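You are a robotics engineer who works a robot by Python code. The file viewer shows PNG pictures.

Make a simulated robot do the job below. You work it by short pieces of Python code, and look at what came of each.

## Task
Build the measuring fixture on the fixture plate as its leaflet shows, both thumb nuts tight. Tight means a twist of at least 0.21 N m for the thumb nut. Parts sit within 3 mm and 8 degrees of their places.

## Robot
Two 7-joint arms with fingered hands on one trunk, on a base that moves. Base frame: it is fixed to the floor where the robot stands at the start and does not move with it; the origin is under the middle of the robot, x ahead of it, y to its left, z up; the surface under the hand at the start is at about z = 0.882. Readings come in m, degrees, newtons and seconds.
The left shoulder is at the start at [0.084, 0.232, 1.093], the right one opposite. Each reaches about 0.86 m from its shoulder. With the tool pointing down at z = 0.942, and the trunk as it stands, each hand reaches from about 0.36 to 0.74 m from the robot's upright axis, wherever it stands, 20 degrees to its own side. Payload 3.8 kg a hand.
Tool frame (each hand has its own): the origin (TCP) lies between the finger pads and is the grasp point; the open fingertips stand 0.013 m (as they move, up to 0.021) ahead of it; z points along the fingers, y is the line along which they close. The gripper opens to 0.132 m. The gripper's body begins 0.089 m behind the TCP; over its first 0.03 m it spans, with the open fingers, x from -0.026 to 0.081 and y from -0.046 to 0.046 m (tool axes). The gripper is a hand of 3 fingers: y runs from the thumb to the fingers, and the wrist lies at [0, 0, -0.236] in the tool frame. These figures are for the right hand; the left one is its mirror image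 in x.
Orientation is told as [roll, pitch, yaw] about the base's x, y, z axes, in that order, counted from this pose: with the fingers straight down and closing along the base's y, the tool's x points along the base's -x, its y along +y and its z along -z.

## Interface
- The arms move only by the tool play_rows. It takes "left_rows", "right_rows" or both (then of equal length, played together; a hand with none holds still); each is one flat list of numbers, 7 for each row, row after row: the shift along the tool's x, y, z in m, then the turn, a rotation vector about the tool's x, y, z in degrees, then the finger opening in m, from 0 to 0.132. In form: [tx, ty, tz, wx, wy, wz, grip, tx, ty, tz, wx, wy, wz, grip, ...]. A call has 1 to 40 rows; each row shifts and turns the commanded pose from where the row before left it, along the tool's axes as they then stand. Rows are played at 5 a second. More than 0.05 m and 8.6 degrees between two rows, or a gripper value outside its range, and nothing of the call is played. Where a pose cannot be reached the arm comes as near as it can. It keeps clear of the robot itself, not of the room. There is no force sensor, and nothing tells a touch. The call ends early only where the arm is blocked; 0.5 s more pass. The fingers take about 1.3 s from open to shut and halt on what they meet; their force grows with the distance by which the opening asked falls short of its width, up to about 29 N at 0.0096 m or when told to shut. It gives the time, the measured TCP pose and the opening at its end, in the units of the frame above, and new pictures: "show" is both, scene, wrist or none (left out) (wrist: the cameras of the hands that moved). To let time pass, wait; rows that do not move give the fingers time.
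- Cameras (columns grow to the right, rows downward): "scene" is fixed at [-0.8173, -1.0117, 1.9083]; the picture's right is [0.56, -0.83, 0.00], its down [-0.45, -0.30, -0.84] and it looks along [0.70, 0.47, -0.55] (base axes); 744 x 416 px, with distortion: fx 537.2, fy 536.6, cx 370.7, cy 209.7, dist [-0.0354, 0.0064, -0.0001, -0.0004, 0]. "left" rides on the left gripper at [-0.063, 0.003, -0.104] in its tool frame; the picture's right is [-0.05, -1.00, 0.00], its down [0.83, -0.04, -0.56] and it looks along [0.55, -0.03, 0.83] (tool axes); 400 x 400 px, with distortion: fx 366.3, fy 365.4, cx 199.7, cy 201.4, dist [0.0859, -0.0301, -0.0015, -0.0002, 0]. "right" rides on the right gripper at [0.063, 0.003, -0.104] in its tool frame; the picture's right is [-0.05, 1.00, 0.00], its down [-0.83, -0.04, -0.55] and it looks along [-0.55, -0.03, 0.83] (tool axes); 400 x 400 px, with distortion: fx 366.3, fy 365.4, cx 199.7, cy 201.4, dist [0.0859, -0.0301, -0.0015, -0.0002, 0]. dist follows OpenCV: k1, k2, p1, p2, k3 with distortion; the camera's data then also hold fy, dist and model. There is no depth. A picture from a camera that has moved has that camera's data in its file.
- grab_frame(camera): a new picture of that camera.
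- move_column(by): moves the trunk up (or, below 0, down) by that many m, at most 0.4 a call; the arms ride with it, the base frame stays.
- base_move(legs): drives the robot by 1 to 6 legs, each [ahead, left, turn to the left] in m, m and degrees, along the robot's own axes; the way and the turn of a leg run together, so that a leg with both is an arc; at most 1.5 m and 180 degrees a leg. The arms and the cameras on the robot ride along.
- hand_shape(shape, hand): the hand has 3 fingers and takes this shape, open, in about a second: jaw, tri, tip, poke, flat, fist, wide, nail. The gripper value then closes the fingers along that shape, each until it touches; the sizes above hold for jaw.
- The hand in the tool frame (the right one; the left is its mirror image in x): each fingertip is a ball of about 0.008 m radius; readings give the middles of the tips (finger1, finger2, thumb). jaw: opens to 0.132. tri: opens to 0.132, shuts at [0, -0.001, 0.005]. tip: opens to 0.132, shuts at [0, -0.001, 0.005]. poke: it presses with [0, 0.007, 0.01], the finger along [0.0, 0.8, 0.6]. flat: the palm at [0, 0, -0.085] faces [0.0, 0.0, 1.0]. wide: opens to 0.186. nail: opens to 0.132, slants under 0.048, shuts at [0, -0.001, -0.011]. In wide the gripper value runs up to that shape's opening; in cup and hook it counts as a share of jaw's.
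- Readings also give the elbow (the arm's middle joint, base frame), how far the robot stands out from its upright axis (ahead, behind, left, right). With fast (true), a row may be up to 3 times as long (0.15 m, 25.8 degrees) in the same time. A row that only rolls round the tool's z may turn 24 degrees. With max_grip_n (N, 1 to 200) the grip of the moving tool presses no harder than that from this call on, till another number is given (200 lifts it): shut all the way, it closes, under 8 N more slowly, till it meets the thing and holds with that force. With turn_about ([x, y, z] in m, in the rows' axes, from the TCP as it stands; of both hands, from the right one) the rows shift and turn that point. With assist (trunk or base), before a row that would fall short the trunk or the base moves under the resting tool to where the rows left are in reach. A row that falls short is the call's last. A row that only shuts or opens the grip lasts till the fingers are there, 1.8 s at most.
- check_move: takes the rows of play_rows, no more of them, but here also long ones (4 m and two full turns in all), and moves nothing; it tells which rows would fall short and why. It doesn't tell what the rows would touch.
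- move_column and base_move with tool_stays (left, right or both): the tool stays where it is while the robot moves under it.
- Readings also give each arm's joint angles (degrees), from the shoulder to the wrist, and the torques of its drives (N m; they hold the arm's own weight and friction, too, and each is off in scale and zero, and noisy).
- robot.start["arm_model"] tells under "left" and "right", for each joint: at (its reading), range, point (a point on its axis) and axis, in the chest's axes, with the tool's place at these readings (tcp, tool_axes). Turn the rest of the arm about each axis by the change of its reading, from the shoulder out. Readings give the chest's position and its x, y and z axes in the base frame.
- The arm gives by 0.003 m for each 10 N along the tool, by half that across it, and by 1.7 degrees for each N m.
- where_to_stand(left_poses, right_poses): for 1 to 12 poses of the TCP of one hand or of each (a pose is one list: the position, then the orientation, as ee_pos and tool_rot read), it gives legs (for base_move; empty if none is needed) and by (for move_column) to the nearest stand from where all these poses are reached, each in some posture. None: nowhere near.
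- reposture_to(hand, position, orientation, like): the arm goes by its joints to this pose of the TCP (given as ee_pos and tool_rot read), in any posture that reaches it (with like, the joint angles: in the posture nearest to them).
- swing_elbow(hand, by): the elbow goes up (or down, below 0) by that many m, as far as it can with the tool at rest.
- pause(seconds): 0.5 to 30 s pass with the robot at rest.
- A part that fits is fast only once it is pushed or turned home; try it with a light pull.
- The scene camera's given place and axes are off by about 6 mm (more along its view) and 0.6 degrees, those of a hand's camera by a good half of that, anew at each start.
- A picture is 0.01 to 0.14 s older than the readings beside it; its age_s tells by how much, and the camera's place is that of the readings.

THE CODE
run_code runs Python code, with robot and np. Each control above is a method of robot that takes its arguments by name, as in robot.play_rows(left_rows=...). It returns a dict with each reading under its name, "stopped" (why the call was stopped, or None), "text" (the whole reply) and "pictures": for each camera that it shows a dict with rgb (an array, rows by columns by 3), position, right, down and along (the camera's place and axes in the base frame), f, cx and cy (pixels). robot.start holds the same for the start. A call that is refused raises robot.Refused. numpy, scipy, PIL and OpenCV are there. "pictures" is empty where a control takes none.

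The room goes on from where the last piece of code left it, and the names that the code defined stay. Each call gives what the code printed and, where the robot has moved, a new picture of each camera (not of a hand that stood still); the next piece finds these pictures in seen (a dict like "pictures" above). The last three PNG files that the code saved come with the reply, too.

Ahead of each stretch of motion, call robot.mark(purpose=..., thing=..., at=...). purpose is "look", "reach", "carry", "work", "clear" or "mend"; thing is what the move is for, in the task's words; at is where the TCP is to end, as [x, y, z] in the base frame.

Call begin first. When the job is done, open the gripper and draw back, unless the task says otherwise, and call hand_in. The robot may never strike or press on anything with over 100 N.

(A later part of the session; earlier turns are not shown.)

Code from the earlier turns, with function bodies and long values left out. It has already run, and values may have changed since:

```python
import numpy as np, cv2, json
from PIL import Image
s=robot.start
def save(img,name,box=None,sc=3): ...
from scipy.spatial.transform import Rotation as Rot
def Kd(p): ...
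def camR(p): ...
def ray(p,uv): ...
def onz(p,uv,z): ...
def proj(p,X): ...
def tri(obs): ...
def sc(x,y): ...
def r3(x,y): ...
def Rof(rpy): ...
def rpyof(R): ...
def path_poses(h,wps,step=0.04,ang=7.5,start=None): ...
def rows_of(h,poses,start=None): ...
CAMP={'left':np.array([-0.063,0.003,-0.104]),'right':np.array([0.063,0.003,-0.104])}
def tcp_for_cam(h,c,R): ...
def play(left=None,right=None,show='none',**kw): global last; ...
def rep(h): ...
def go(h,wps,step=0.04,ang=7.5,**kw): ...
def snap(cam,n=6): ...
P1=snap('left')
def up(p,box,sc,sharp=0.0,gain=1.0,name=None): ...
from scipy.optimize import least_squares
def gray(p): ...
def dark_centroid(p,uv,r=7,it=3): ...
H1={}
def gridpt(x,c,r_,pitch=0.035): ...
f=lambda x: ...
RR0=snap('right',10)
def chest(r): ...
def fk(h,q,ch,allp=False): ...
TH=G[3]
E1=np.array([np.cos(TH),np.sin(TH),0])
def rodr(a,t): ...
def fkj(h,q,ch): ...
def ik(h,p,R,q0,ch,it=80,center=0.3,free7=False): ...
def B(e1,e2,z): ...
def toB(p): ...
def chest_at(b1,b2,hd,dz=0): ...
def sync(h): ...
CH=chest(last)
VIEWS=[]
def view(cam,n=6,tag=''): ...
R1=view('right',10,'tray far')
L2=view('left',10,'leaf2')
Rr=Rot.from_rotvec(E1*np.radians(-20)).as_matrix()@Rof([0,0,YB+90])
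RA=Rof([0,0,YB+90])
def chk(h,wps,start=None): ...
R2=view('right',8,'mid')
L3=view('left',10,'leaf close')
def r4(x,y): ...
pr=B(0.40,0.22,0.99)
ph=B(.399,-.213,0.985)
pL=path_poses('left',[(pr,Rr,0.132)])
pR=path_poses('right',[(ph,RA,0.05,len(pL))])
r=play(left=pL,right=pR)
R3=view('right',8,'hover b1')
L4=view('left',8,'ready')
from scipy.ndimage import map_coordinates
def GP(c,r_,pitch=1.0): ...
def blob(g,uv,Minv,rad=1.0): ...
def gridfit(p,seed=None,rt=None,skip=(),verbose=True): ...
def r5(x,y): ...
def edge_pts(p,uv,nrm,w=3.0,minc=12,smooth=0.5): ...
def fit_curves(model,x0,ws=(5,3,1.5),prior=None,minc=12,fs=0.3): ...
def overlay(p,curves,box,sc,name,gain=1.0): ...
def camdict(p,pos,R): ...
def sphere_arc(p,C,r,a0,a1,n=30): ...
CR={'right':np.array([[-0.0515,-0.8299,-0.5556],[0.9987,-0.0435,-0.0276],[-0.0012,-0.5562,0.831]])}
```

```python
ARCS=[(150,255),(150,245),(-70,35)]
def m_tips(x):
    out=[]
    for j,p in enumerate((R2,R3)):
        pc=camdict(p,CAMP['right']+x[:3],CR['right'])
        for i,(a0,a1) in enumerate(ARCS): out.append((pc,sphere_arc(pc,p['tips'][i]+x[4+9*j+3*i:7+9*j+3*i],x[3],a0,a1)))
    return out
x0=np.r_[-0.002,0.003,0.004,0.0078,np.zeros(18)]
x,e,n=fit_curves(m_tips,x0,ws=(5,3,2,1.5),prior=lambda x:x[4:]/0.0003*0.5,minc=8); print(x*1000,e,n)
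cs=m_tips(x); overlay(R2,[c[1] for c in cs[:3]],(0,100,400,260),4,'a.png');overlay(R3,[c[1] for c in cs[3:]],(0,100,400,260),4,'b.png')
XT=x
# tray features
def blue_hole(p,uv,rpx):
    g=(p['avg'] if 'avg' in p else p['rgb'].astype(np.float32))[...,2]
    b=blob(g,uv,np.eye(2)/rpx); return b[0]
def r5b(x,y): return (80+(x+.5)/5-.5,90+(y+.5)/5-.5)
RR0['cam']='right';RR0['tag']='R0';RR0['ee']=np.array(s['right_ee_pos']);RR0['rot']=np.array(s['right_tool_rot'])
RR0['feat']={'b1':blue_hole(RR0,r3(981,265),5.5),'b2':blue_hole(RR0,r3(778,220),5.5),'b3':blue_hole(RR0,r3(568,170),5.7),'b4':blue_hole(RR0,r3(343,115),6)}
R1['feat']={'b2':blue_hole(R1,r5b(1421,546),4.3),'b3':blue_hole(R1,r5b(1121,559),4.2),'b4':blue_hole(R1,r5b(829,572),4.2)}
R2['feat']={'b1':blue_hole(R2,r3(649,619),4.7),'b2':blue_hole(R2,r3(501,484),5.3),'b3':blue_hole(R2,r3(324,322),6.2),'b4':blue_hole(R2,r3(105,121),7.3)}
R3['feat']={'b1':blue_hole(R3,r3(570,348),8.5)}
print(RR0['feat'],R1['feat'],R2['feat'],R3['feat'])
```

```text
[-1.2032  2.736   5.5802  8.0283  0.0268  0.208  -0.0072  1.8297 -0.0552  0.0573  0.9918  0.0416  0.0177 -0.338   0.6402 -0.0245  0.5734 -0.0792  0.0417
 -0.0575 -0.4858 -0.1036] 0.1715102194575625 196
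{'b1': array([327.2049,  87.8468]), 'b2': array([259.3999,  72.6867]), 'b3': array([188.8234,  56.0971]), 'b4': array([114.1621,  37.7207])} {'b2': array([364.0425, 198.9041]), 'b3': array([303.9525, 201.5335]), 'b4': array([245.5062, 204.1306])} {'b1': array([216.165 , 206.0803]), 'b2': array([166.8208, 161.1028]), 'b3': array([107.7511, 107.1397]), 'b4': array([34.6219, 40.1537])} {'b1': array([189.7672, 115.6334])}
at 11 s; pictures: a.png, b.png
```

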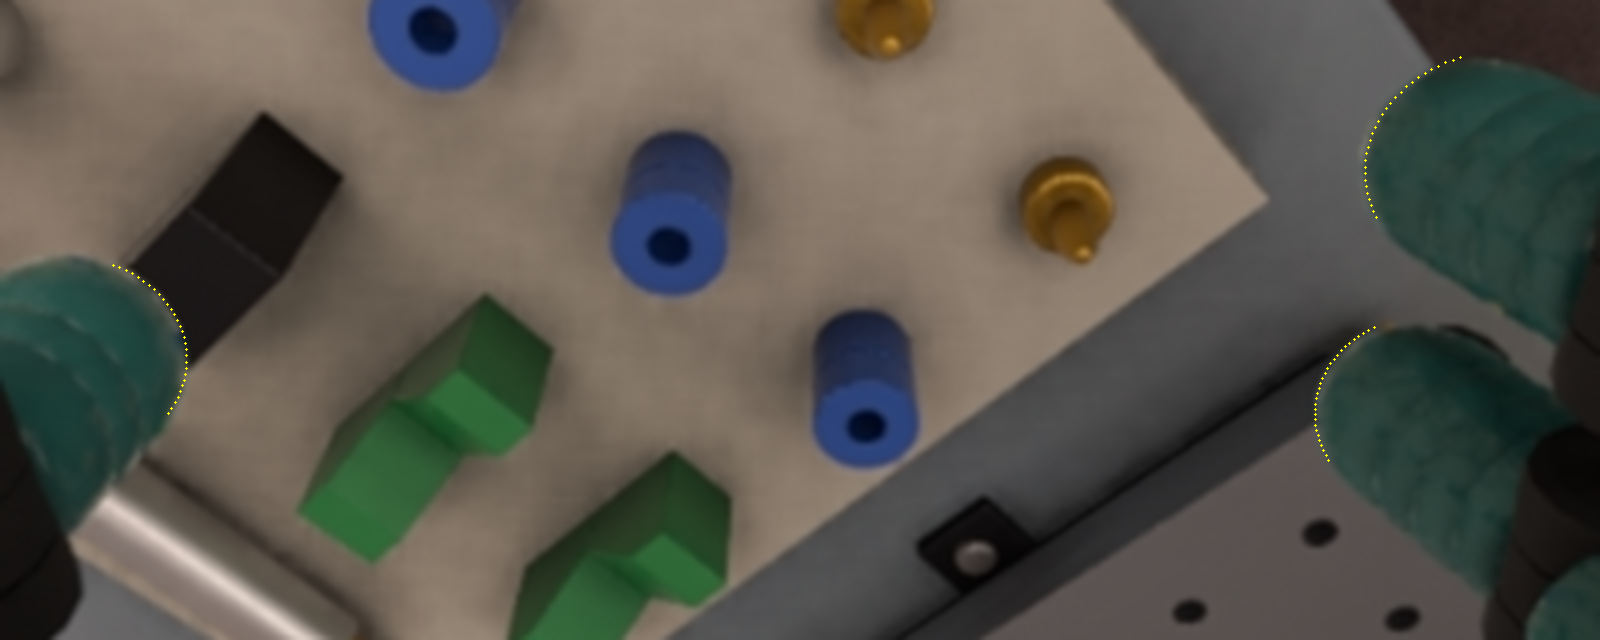

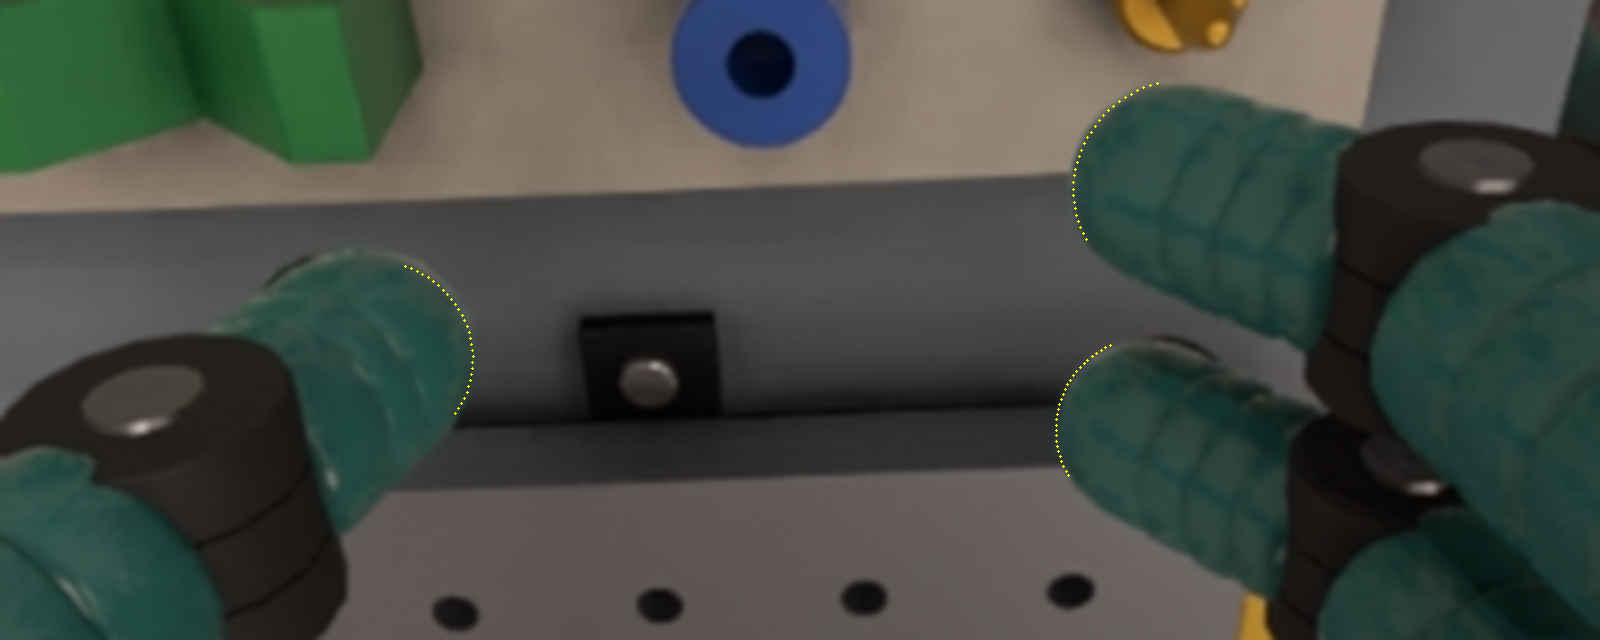

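```python
def rv2R(v): return cv2.Rodrigues(np.array(v,float))[0]
def R2rv(R): return cv2.Rodrigues(R)[0].ravel()
def toolmeas(p):
    h=p['cam']; Rt=Rof(p['rot']); Rc=camR(p)@CR[h].T
    R=Rt@rv2R(0.5*R2rv(Rt.T@Rc)); pos=0.5*(p['ee']+p['position']-R@CAMP[h]); return pos,R
def pj(p,pos,Rc,X):
    K,d=Kd(p); Xc=(np.atleast_2d(X)-pos)@Rc; x=Xc[:,0]/Xc[:,2]; y=Xc[:,1]/Xc[:,2]; r2=x*x+y*y; f=1+d[0]*r2+d[1]*r2*r2
    return np.c_[(x*f+2*d[2]*x*y+d[3]*(r2+2*x*x))*K[0,0]+K[0,2],(y*f+d[2]*(r2+2*y*y)+2*d[3]*x*y)*K[1,1]+K[1,2]]
def proj(p,X):
    X=np.array(X,float); r=pj(p,np.array(p['position']),np.stack([p['right'],p['down'],p['along']],1),X.reshape(-1,3)); return r[0] if X.ndim==1 else r
TIPC={'right':CR['right'].T@(np.array([0,0,0.005])-CAMP['right']-XT[:3])}
def BA(views,feats,tipsig=0.0008,verbose=True):
    fn=list(feats); nv=len(views); TM=[toolmeas(p) for p in views]
    def unpack(x):
        return x[0],x[1:5],{'right':x[5:11],'left':x[11:17]},x[17:17+6*nv].reshape(nv,6),x[17+6*nv:].reshape(-1,3)
    def cam(p,tm,he,dv):
        h=p['cam']; R=tm[1]@rv2R(dv[3:]); pos=tm[0]+dv[:3]
        return pos+R@(CAMP[h]+he[h][:3]),R@rv2R(he[h][3:])@CR[h]
    def res(x):
        pit,g,he,dv,F=unpack(x); out=[]; Rg=rv2R([0,0,g[3]])
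        for p,tm,d in zip(views,TM,dv):
            pos,Rc=cam(p,tm,he,d)
            if p.get('holes') and len(p['holes'])>=4:
                X=np.array([GP(*k) for k in p['holes']])*pit@Rg.T+g[:3]
                out.append(((pj(p,pos,Rc,X)-np.array(list(p['holes'].values())))/0.12).ravel())
            for k,uv in p.get('feat',{}).items():
                if k in feats: out.append(((pj(p,pos,Rc,F[fn.index(k)])[0]-uv)/0.15))
            out.append(d[:3]/(0.0006 if p['tag'] not in('P1','R0') else 0.002)); out.append(d[3:]/np.radians(0.12))
        for h in he:
            out.append(he[h][:3]/0.004); out.append(he[h][3:]/np.radians(0.4))
            if h in TIPC: out.append(((rv2R(he[h][3:])@CR[h]).T@(np.array([0,0,0.005])-CAMP[h]-he[h][:3])-TIPC[h])/(tipsig*np.array([0.6,1,2])))
        return np.concatenate(out)
    x0=np.r_[0.036,0.4064,-0.1109,0.892,TH,np.zeros(12+6*nv),np.concatenate([feats[k] for k in fn]) if fn else []]
    o=least_squares(res,x0,x_scale=1e-3,loss='soft_l1',f_scale=2)
    pit,g,he,dv,F=unpack(o.x); cov=np.linalg.inv(o.jac.T@o.jac); sd=np.sqrt(np.diag(cov))
    if verbose:
        print('pitch',pit*1000,sd[0]*1000,'grid',toB(g[:3]),np.degrees(g[3]),sd[1:4]*1000,'cost',o.cost,len(o.fun))
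        for h,i in(('right',5),('left',11)): print(h,he[h][:3]*1000,np.degrees(he[h][3:]),sd[i:i+3]*1000)
    for p,tm,d in zip(views,TM,dv):
        p['cal']=camdict(p,*cam(p,tm,he,d)); p['tool']=(tm[0]+d[:3],tm[1]@rv2R(d[3:]))
        if verbose>1: print('  ',p['tag'],np.round(d[:3]*1000,1),np.round(np.degrees(d[3:]),2), np.round(toB(p['tool'][0]-p['cmd']['p'])*1000,1) if 'cmd' in p else '')
    return dict(pit=pit,g=g,he=he,F=dict(zip(fn,F)))
F0={'b%d'%(i+1):B(.399,-.213-.0565*i,.9155) for i in range(4)}
CAL=BA([P1,L2,L4,RR0,R1,R2,R3],F0,verbose=2)
for k,v in CAL['F'].items(): print(k,toB(v))
_=BA([P1,L2,L4,RR0,R1,R2,R3],F0,tipsig=1,verbose=1)
CAL=BA([P1,L2,L4,RR0,R1,R2,R3],F0,verbose=0)
```

```text
pitch 36.04727521747234 0.07327190452015551 grid [0.4238 0.0041 0.8882] -15.671111832735379 [0.5103 0.6821 0.8044] cost 18.069922491770114 327
right [-1.2819  2.8212  5.1545] [-0.0841  0.0633  0.0459] [0.6319 0.4802 0.8991]
left [1.2326 1.7491 5.3806] [ 0.1323 -0.1637 -0.0408] [0.9839 0.9657 1.1548]
   P1 [-0.2  1.1  1.1] [-0.11 -0.03 -0.03] 
   leaf2 [0.  0.3 0.2] [ 0.03  0.02 -0.02] [-0.1  0.2  0.7]
   ready [ 0.2 -0.4 -0.3] [0.09 0.   0.04] [-1.7 -1.2  1.3]
   R0 [ 0.1 -0.1 -0.1] [ 0.01  0.   -0.01] 
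   tray far [0.1 0.  0.1] [-0.01 -0.01 -0.  ] [-0.4  0.1  0. ]
   mid [ 0.1 -0.  -0.3] [-0.02 -0.02  0.08] [-2.   0.2  0.1]
   hover b1 [-0.4  0.   0.3] [ 0.02  0.04 -0.06] [-2.6 -0.5  0.4]
b1 [ 0.3987 -0.2111  0.9121]
b2 [ 0.3986 -0.2672  0.9124]
b3 [ 0.3986 -0.3232  0.9124]
b4 [ 0.3987 -0.3791  0.9122]
pitch 36.04197246007634 0.0786063168331015 grid [0.4234 0.0045 0.8888] -15.645980749573546 [0.591  0.9341 1.2222] cost 17.647226117300523 327
right [-1.5693  3.3305  4.485 ] [-0.0834  0.077   0.0219] [0.8335 0.8102 1.3824]
left [1.0673 2.2211 4.6597] [ 0.1277 -0.1665 -0.067 ] [1.0338 1.1671 1.5548]
at 11 s; pictures: none, as the robot has not moved
```

```python
PIT=0.036
def circ(p,C,r,a0=0,a1=360,n=48,ax=None):
    """horizontal circle; angle 0 = side away from the camera, 180 = side towards the camera"""
    C=np.array(C,float); z=np.array([0,0,1.]) if ax is None else ax/np.linalg.norm(ax)
    v=C-p['position']; v=v-z*(v@z); v/=np.linalg.norm(v); w=np.cross(z,v)
    a=np.radians(np.linspace(a0,a1,n,endpoint=(a1-a0)<360))
    return proj(p,C+r*(np.cos(a)[:,None]*v+np.sin(a)[:,None]*w))
def sides(p,C,r,h0,h1,n=10,ax=None):
    C=np.array(C,float); z=np.array([0,0,1.]) if ax is None else ax/np.linalg.norm(ax)
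    v=C-p['position']; v=v-z*(v@z); D=np.linalg.norm(v); v/=D; w=np.cross(z,v); out=[]
    for sg in(1,-1):
        o=-v*r*r/D+sg*w*r*np.sqrt(max(1-(r/D)**2,0.01)); out.append(proj(p,C+o+np.linspace(h0,h1,n)[:,None]*z))
    return out
def m_cyl(views,hole=True):
    def m(x):
        C=x[:3]; out=[]
        for p in views:
            out.append((p,circ(p,C,x[3],-80,80,30)))
            out.append((p,circ(p,C-[0,0,x[4]],x[3],115,245,24)))
            if hole: out.append((p,circ(p,C,x[5],0,360,24)))
        return out
    return m
PARTS={}
def fitcyl(name,views,C,r,h,rh=None,ws=(4,2,1.5),pr=None):
    m=m_cyl([v['cal'] for v in views],rh is not None)
    x,e,n=fit_curves(m,np.r_[C,r,h,[rh] if rh else []],ws=ws,prior=pr,minc=8); PARTS[name]=x
    print(name,toB(x[:3]),'r',round(x[3]*1000,2),'h',round(x[4]*1000,2),'bottom',round(x[2]-x[4],4),x[5:]*1000,round(e,2),n); return m(x)
allc=[]
allc+=fitcyl('b1',[RR0,R2,R3],CAL['F']['b1'],0.011,0.03,0.004)
allc+=fitcyl('b2',[RR0,R1,R2],CAL['F']['b2'],0.011,0.03,0.004)
allc+=fitcyl('b3',[RR0,R1,R2],CAL['F']['b3'],0.011,0.03,0.004)
allc+=fitcyl('b4',[RR0,R1,R2],CAL['F']['b4'],0.011,0.03,0.004)
allc+=fitcyl('r1',[RR0,R1],B(.3987,-.4351,.934),0.009,0.052)
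X,e=tri([(R2['cal'],r3(500,127)),(R1['cal'],r5b(1124,252))]);print('k1',toB(X),e)
X,e=tri([(R2['cal'],r3(812,489)),(R3['cal'],r3(912,324)),(RR0['cal'],r3(1078,27))]);print('g1 tip',toB(X),e)
X,e=tri([(R2['cal'],r3(667,335)),(R1['cal'],r5b(1480,274))]);print('g2 tip',toB(X),e)
allc+=fitcyl('k1',[R1,R2],B(.3427,-.3232,.890),0.009,0.008)
allc+=fitcyl('g1',[R2,R3],B(.3427,-.2111,.890),0.009,0.008)
overlay(R2,[c[1] for c in allc if c[0] is R2['cal']],(0,0,300,230),5,'a.png');overlay(R1,[c[1] for c in allc if c[0] is R1['cal']],(80,110,400,260),5,'b.png')
up(L4,(120,290,320,400),7,0.6,name='c.png')
```

```text
b1 [ 0.3987 -0.2112  0.9123] r 10.83 h 29.25 bottom 0.883 [4.0557] 0.08 234
b2 [ 0.3988 -0.2671  0.9121] r 10.82 h 29.14 bottom 0.8829 [3.9819] 0.1 234
b3 [ 0.3988 -0.3231  0.912 ] r 10.88 h 28.95 bottom 0.883 [4.0284] 0.09 234
b4 [ 0.3988 -0.3791  0.9118] r 10.93 h 28.76 bottom 0.883 [4.0546] 0.08 234
r1 [ 0.3988 -0.4352  0.9336] r 9.88 h 50.76 bottom 0.8829 [] 0.06 100
k1 [ 0.344  -0.3232  0.8904] [array([-0.5, -0.1]), array([ 0.3, -0.2])]
g1 tip [ 0.3434 -0.2112  0.9088] [array([-0. ,  0.1]), array([-0.2, -0.3]), array([ 0.2, -0.2])]
g2 tip [ 0.3438 -0.2668  0.9086] [array([-0., -0.]), array([ 0., -0.])]
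k1 [ 0.3437 -0.3231  0.8913] r 8.84 h 7.69 bottom 0.8837 [] 0.06 108
g1 [ 0.3438 -0.211   0.892 ] r 8.69 h 9.82 bottom 0.8822 [] 0.16 97
at 11 s; pictures: a.png, b.png, c.png
```

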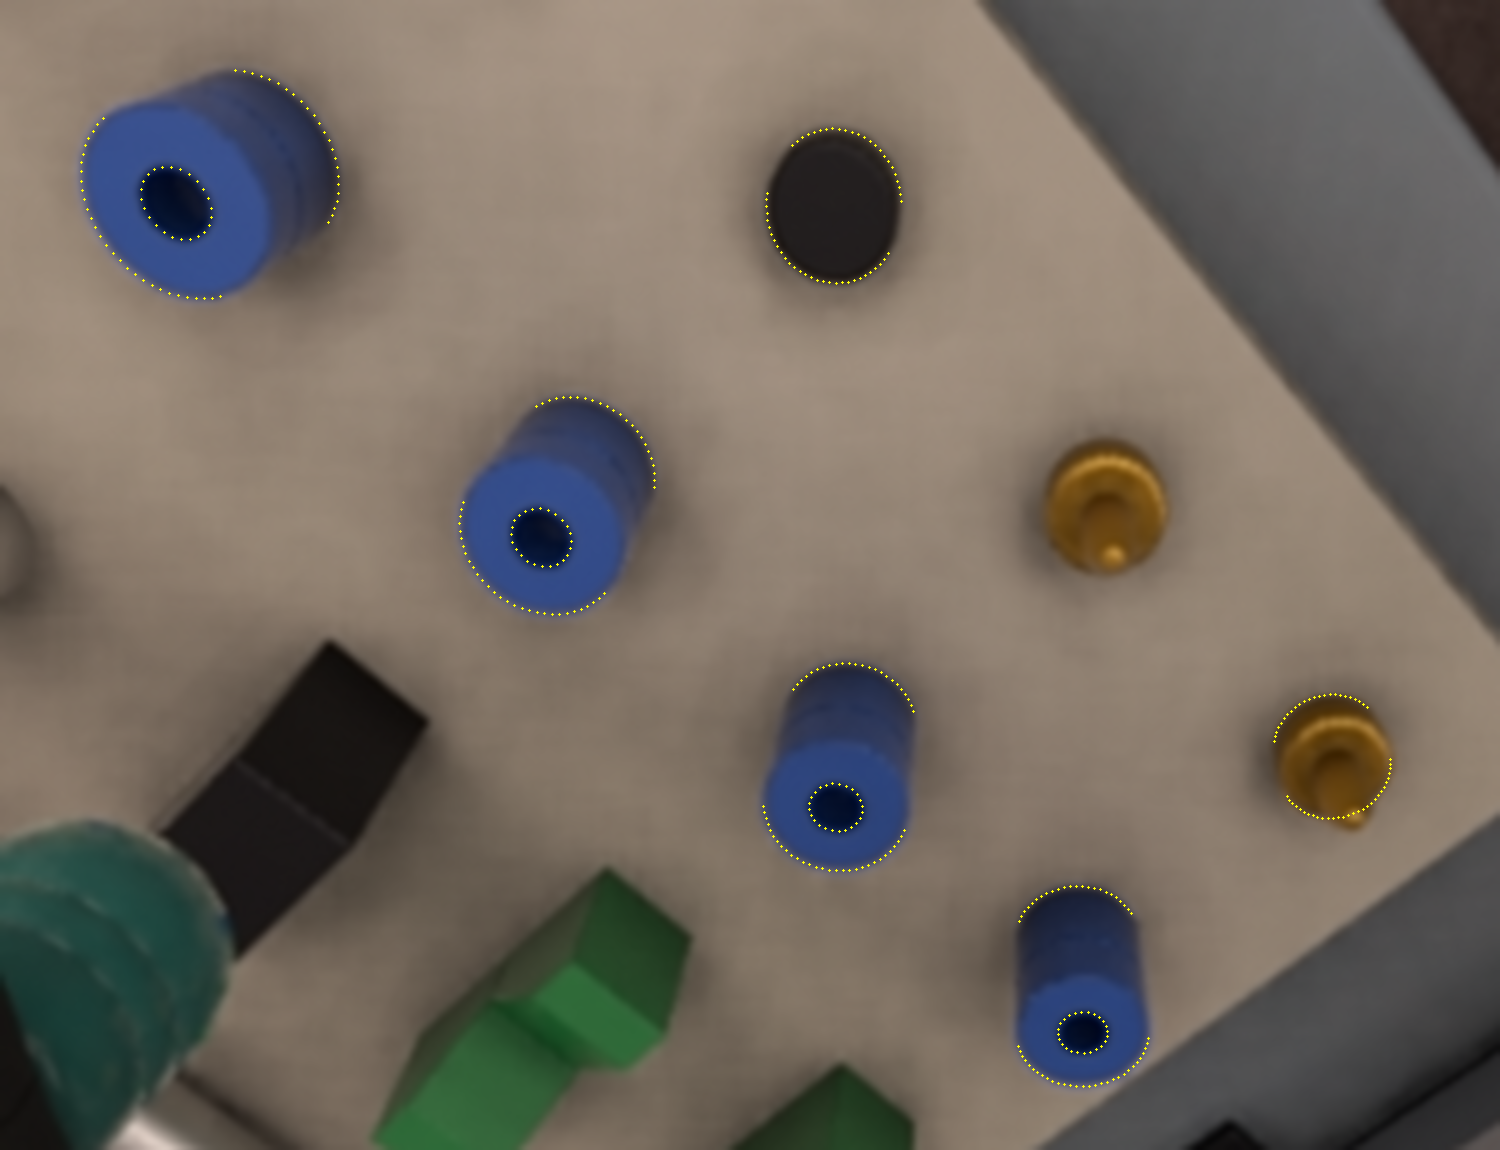

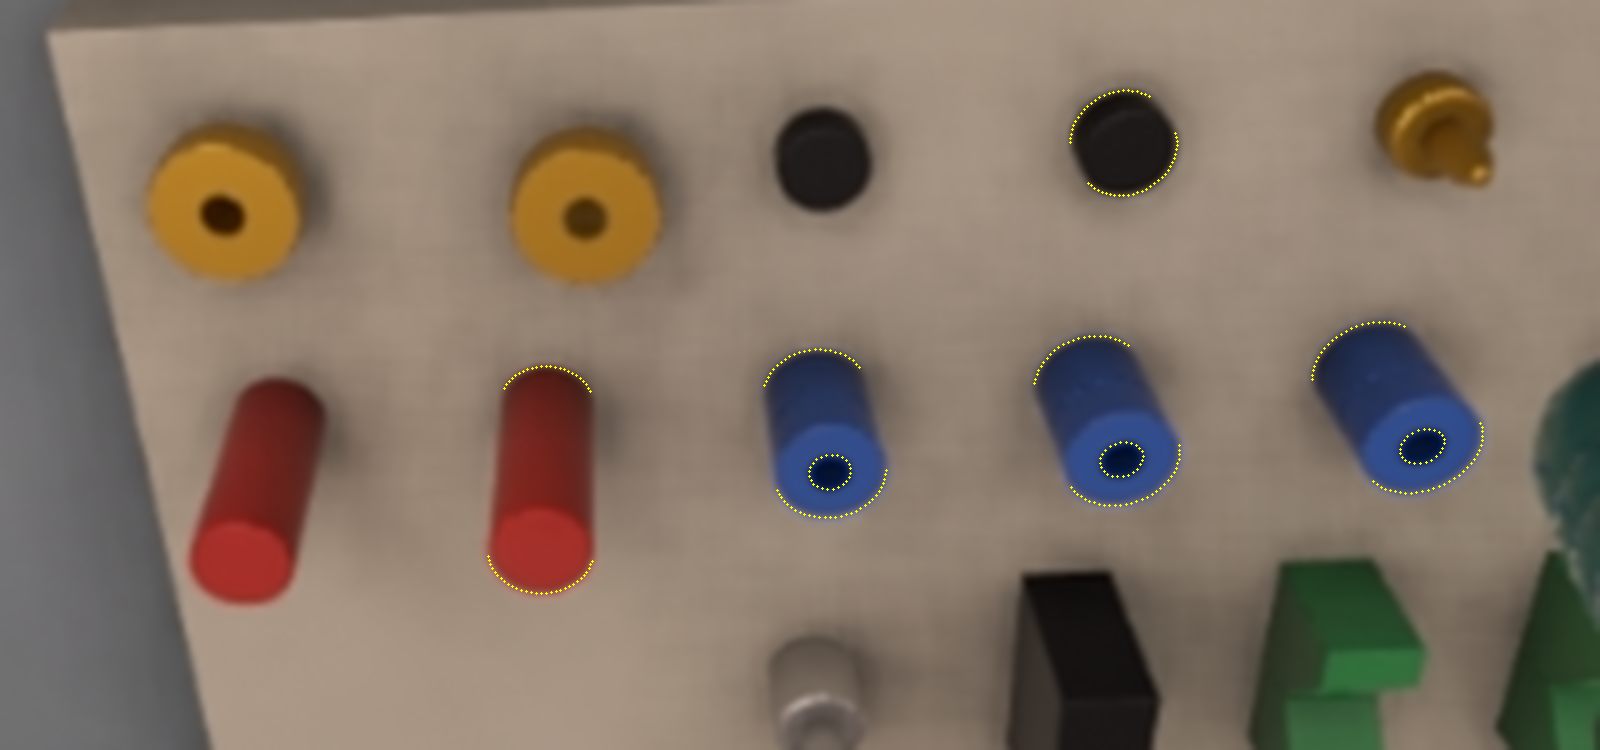

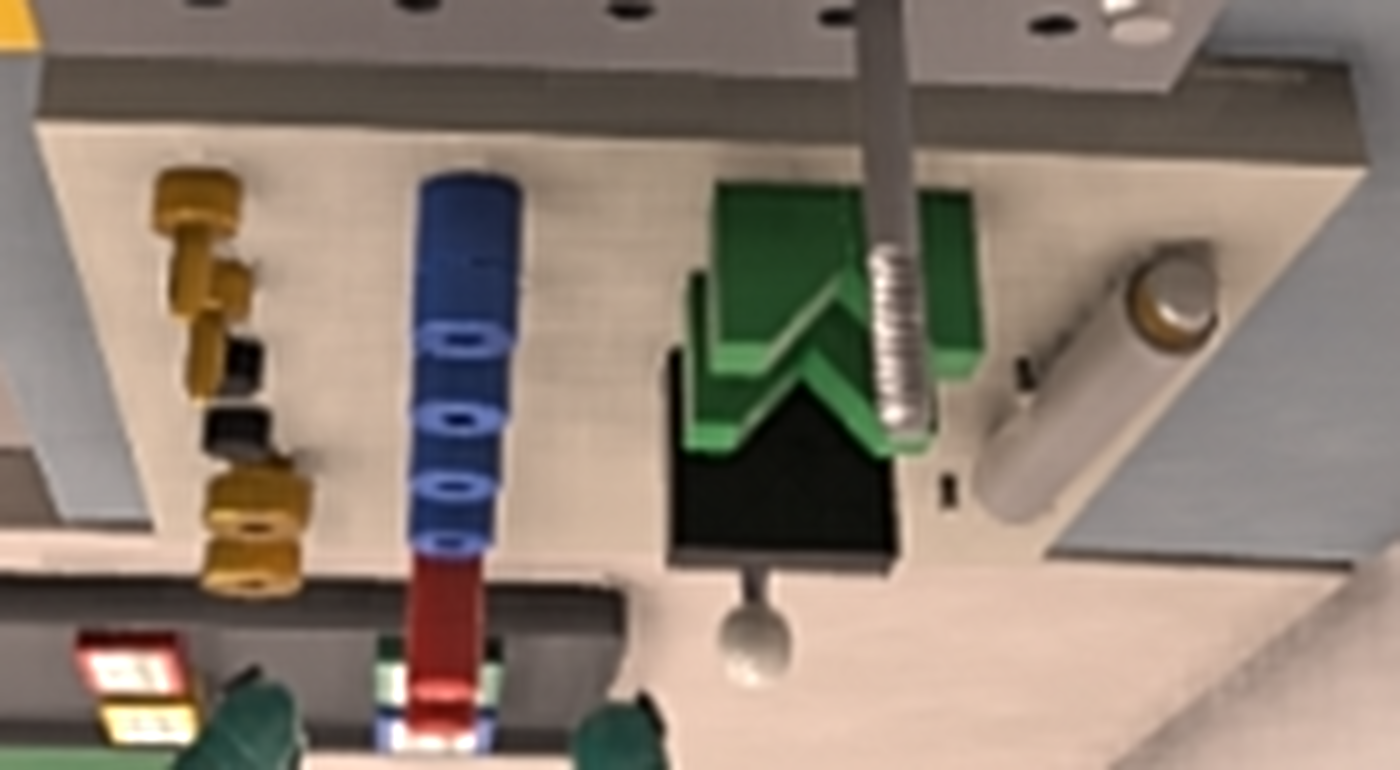

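```python
def setcal(C):
    global GC,GR,HE
    GC=C['g'][:3].copy(); GR=rv2R([0,0,C['g'][3]]); HE={h:(CAMP[h]+v[:3],rv2R(v[3:])@CR[h]) for h,v in C['he'].items()}
setcal(CAL)
def hole(c,r_): return GC+GR@GP(c,r_)*PIT
def locate(p,skip=(),verbose=True):
    h=p['cam']; tp,tR=toolmeas(p); pos=tp+tR@HE[h][0]; Rc=tR@HE[h][1]
    rv=R2rv(Rc.T@GR); tv=Rc.T@(GC-pos)/PIT
    obs=gridfit(p,rt=(rv,tv),skip=skip,verbose=False)
    ks=list(obs) if len(obs)>=4 else []
    X=np.array([hole(*k) for k in ks]); U=np.array([obs[k] for k in ks])
    for k,(Xf,uv) in p.get('known',{}).items(): X=np.r_[X.reshape(-1,3),[Xf]]; U=np.r_[U.reshape(-1,2),[uv]]
    def cp(d):
        R=tR@rv2R(d[3:]); return tp+d[:3]+R@HE[h][0],R@HE[h][1],R
    def res(d):
        a,b,_=cp(d); return np.r_[((pj(p,a,b,X)-U)/0.1).ravel() if len(X) else [],d[:3]/0.0007,d[3:]/np.radians(0.12)]
    o=least_squares(res,np.zeros(6),x_scale=1e-3,loss='soft_l1',f_scale=2); a,b,R=cp(o.x)
    sd=np.sqrt(np.diag(np.linalg.inv(o.jac.T@o.jac)))[:3]
    p['cal']=camdict(p,a,b); p['tool']=(tp+o.x[:3],R); p['toolcam']=camdict(p,*HE[h])
    p['off']=p['tool'][0]-p['cmd']['p']; p['roff']=R2rv(R@p['cmd']['R'].T)
    if verbose: print(p['tag'],'holes',len(ks),'rms',np.round(np.sqrt(np.mean(o.fun[:-6]**2))*0.1,3) if len(X) else None,'tool',toB(p['tool'][0]),'true-read',np.round(toB(o.x[:3])*1000,1),'true-cmd',np.round(toB(p['off'])*1000,2),np.round(np.degrees(toB(p['roff'])),2),'sd',np.round(sd*1000,2))
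    return p
locate(R3); locate(L4)
OFF={'right':R3['off'].copy(),'left':L4['off'].copy()}
RA=Rof([0,0,np.degrees(CAL['g'][3])+90])
b1=PARTS['b1'][:3].copy()
tg=np.r_[b1[:2],0.927]+0.002*E1
robot.mark(purpose='reach',thing='first blue standoff',at=list(map(float,tg-[0,0,0.02])))
r=go('right',[(tg-OFF['right'],RA,0.035,3)])
v=locate(view('right',6,'pre b1')); print(v['tips'])
cs=fitcyl('tmp',[v],b1,0.0109,0.0293,0.004,pr=lambda x:np.array([x[2]-b1[2]])/0.0001)
print('part in tool',v['tool'][1].T@(PARTS['tmp'][:3]-v['tool'][0]))
overlay(v['cal'],[c[1] for c in cs],(0,0,400,400),3,'a.png'); V1=v
```

```text
hover b1 holes 25 rms 0.04 tool [ 0.3965 -0.2131  0.9852] true-read [-0.4  0.3  0. ] true-cmd [-2.54 -0.14  0.16] [-0.07 -0.05  0.36] sd [0.09 0.07 0.12]
ready holes 29 rms 0.048 tool [0.3984 0.2184 0.9911] true-read [ 0.3 -0.7 -0.5] true-cmd [-1.63 -1.57  1.08] [ 0.07 -0.1  -0.04] sd [0.08 0.07 0.1 ]
right t 11.9 pos [0.3282, -0.3107, 0.9291] rot [0.0, 0.0, 74.7] err mm [-3.1  1.4  2.3] deg [0.  0.  0.4] open 0.0338 
   q [-21.4, 143.7, 54.5, 111.5, -58.4, 69.8, 54.1] tq [9.4, 2.13, 4.97, -2.76, -0.02, -0.02, 0.1]
pre b1 holes 14 rms 0.033 tool [ 0.4    -0.2111  0.9277] true-read [-0.5 -0.5 -0.9] true-cmd [-3.28 -0.09  0.85] [-0.06  0.02  0.29] sd [0.08 0.07 0.1 ]
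[[ 0.0121  0.0243  0.0053]
 [-0.012   0.024   0.0051]
 [ 0.0005 -0.0219  0.0028]]
tmp [ 0.3988 -0.2109  0.9123] r 10.75 h 29.57 bottom 0.8827 [4.1569] 0.1 79
part in tool [-0.0002  0.0012  0.0154]
at 12 s; pictures: scene, right, a.png
```

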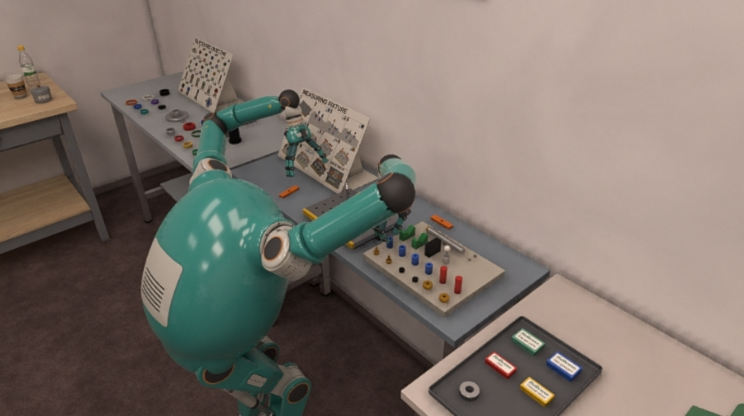

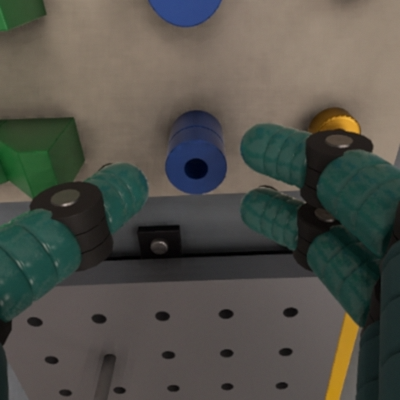

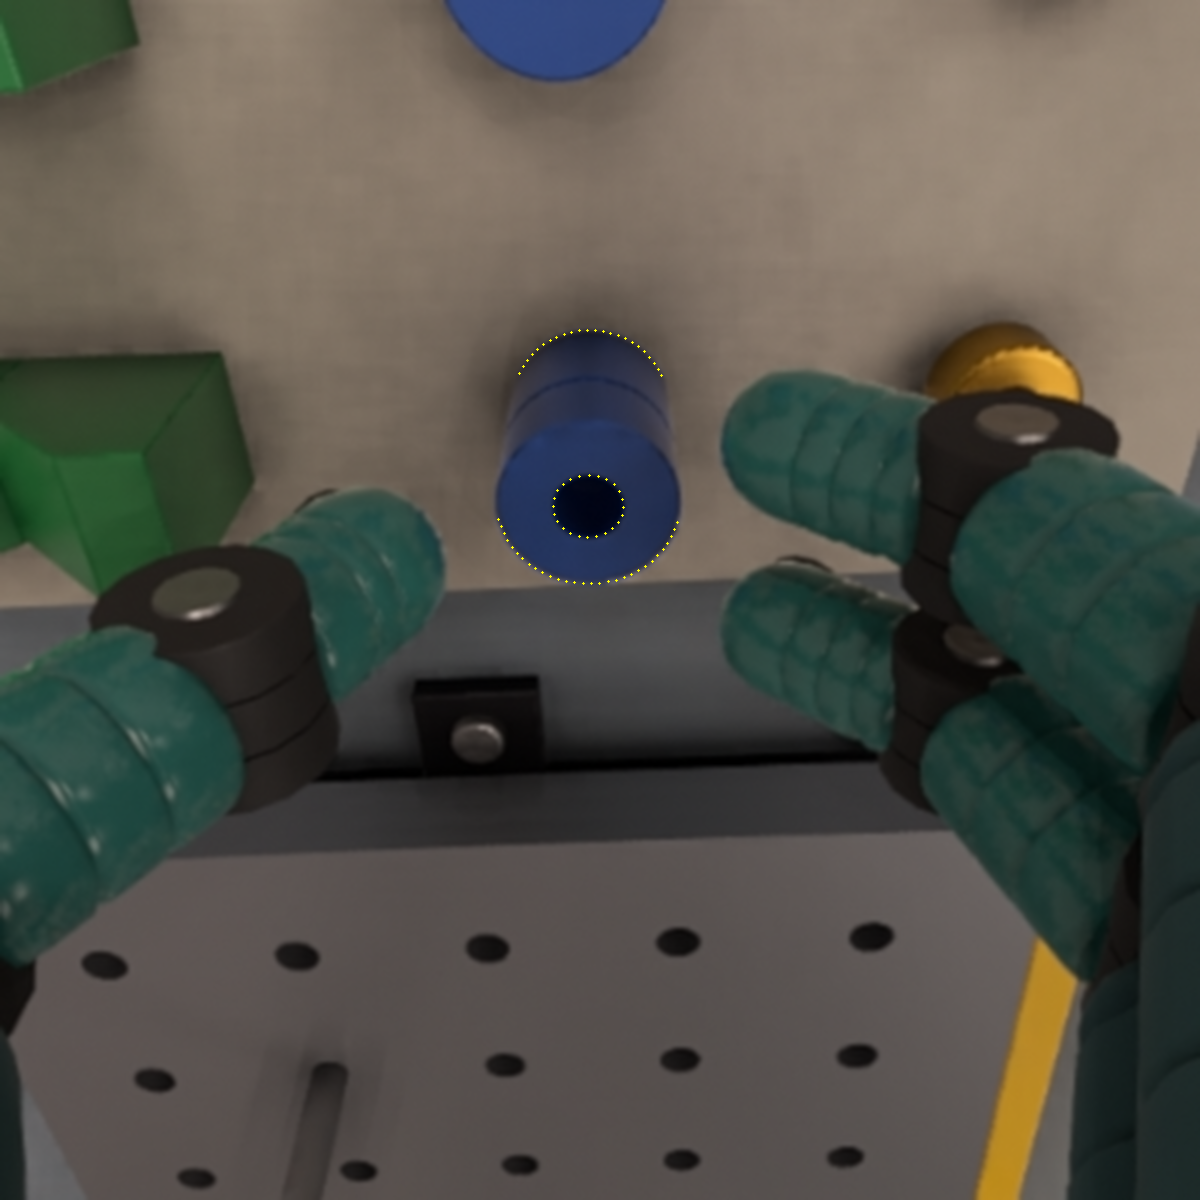

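```python
OFF['right']=v['off'].copy()
tg=np.r_[b1[:2],0.906]+0.0023*E1
r=go('right',[(tg-OFF['right'],RA,0.035,2),(None,None,0.035,1),(None,None,0.0,1)])
v=locate(view('right',6,'grip b1')); print(v['tips'],r['right_opening'])
cs=fitcyl('tmp',[v],b1,0.0109,0.0293,0.004,pr=lambda x:np.array([x[2]-b1[2]])/0.0001)
print('part in tool',v['tool'][1].T@(PARTS['tmp'][:3]-v['tool'][0]))
overlay(v['cal'],[c[1] for c in cs],(80,80,320,300),5,'a.png'); V2=v
```

```text
right t 14.0 pos [0.3308, -0.3119, 0.9059] rot [0.0, 0.0, 74.7] err mm [-1.4  0.6  0.7] deg [0.  0.  0.4] open 0.011 
   q [-25.5, 144.0, 55.4, 112.1, -61.4, 67.4, 55.3] tq [9.49, 0.85, 5.14, -2.73, 0.11, -0.03, -0.03]
grip b1 holes 7 rms 0.031 tool [ 0.4016 -0.2114  0.9056] true-read [-0.6 -0.1 -0.4] true-cmd [-2.65 -0.27  0.41] [-0.05 -0.03  0.29] sd [0.14 0.1  0.15]
[[ 0.0118  0.0129  0.0037]
 [-0.0115  0.0166  0.0059]
 [-0.0003 -0.0126  0.0043]] 0.011
tmp [ 0.3978 -0.2099  0.9123] r 10.68 h 31.46 bottom 0.8808 [4.1876] 0.32 68
part in tool [-0.0015  0.0038 -0.0067]
at 14 s; pictures: scene, right, a.png
```

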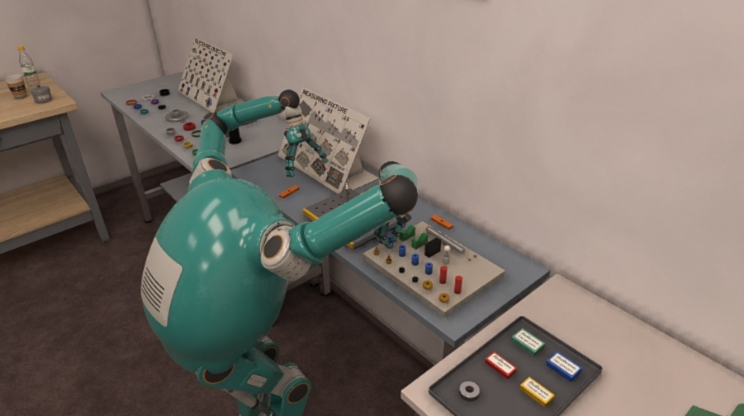

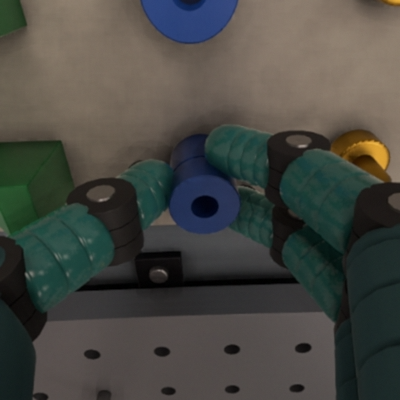

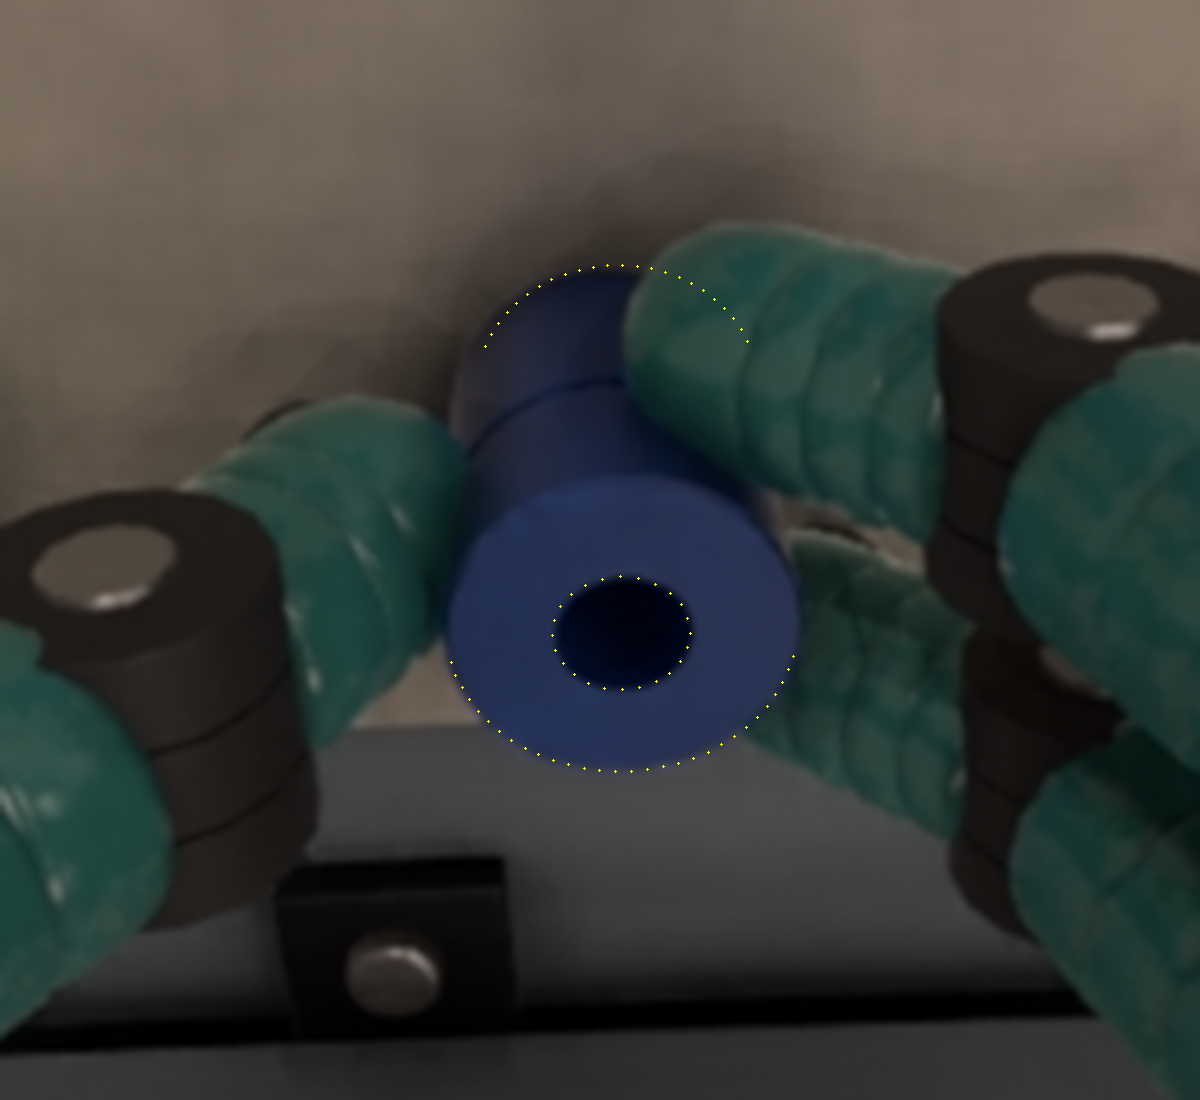

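```python
def tealmask(p,dil=2):
    if 'teal' not in p:
        a=p['avg']; R_,G_,B_=a[...,0],a[...,1],a[...,2]
        m=((G_-R_)>0.12*G_+2)&(B_<1.08*G_)&(B_>0.72*G_)
        m=cv2.morphologyEx(m.astype(np.uint8),cv2.MORPH_OPEN,np.ones((3,3),np.uint8))
        p['teal']=cv2.dilate(m,np.ones((2*dil+1,2*dil+1),np.uint8))>0
    return p['teal']
_edge0=edge_pts
def edge_pts(p,uv,nrm,w=3.0,minc=12,smooth=0.5):
    off,ok=_edge0(p,uv,nrm,w,minc)
    if p.get('maskteal',True):
        m=tealmask(p); q=np.clip(np.round(uv+off[:,None]*nrm).astype(int),0,399); q0=np.clip(np.round(uv).astype(int),0,399)
        ok&=~m[q[:,1],q[:,0]]&~m[q0[:,1],q0[:,0]]
    return off,ok
def m_cylt(views,r,h,rh=None,near=True):
    def m(x):
        C=x[:3]; ax=np.array([x[3],x[4],1.]); ax/=np.linalg.norm(ax); out=[]
        for p in views:
            out.append((p,circ(p,C,r,-85,85,30,ax)))
            if near: out.append((p,circ(p,C,r,100,260,24,ax)))
            out.append((p,circ(p,C-ax*h,r,110,250,30,ax)))
            out+= [(p,u) for u in sides(p,C,r,-h*0.9,-h*0.1,12,ax)]
            if rh: out.append((p,circ(p,C,rh,0,360,24,ax)))
        return out
    return m
def fitheld(views,C,r,h,rh=None,t0=(0,0),zsig=0.001,ws=(5,3,1.5),near=True,tsig=0.1):
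    m=m_cylt([v['cal'] for v in views],r,h,rh,near)
    x,e,n=fit_curves(m,np.r_[C,t0],ws=ws,prior=lambda x:np.r_[(x[2]-C[2])/zsig*0.3,(x[3:5]-t0)/tsig*0.3],minc=6)
    ax=np.array([x[3],x[4],1.]); ax/=np.linalg.norm(ax)
    print('top',toB(x[:3]),'bottom',toB(x[:3]-ax*h),'lean deg (e1,e2)',np.round(np.degrees(toB(ax)[:2]),1),'fit',round(e,2),n)
    return x[:3],ax,m(x)
C,ax,cs=fitheld([V1],b1,0.0108,0.0295,0.0041)
C,ax,cs=fitheld([V2],b1,0.0108,0.0295,0.0041)
overlay(V2['cal'],[c[1] for c in cs],(140,110,280,250),8,'a.png',1.8)
vl=locate(view('left',6,'L grip b1')); up(vl,(130,290,260,400),9,0.6,name='b.png')
```

```text
top [ 0.3987 -0.2115  0.9129] bottom [ 0.3988 -0.2111  0.8834] lean deg (e1,e2) [-0.2 -0.7] fit 0.19 132
top [ 0.3977 -0.2106  0.913 ] bottom [ 0.399  -0.2106  0.8835] lean deg (e1,e2) [-2.5  0.1] fit 0.22 89
L grip b1 holes 29 rms 0.052 tool [0.3982 0.2184 0.9914] true-read [ 0.  -0.4 -0.9] true-cmd [-1.79 -1.59  1.41] [-0.1   0.01  0.08] sd [0.08 0.07 0.1 ]
at 14 s; pictures: a.png, b.png
```

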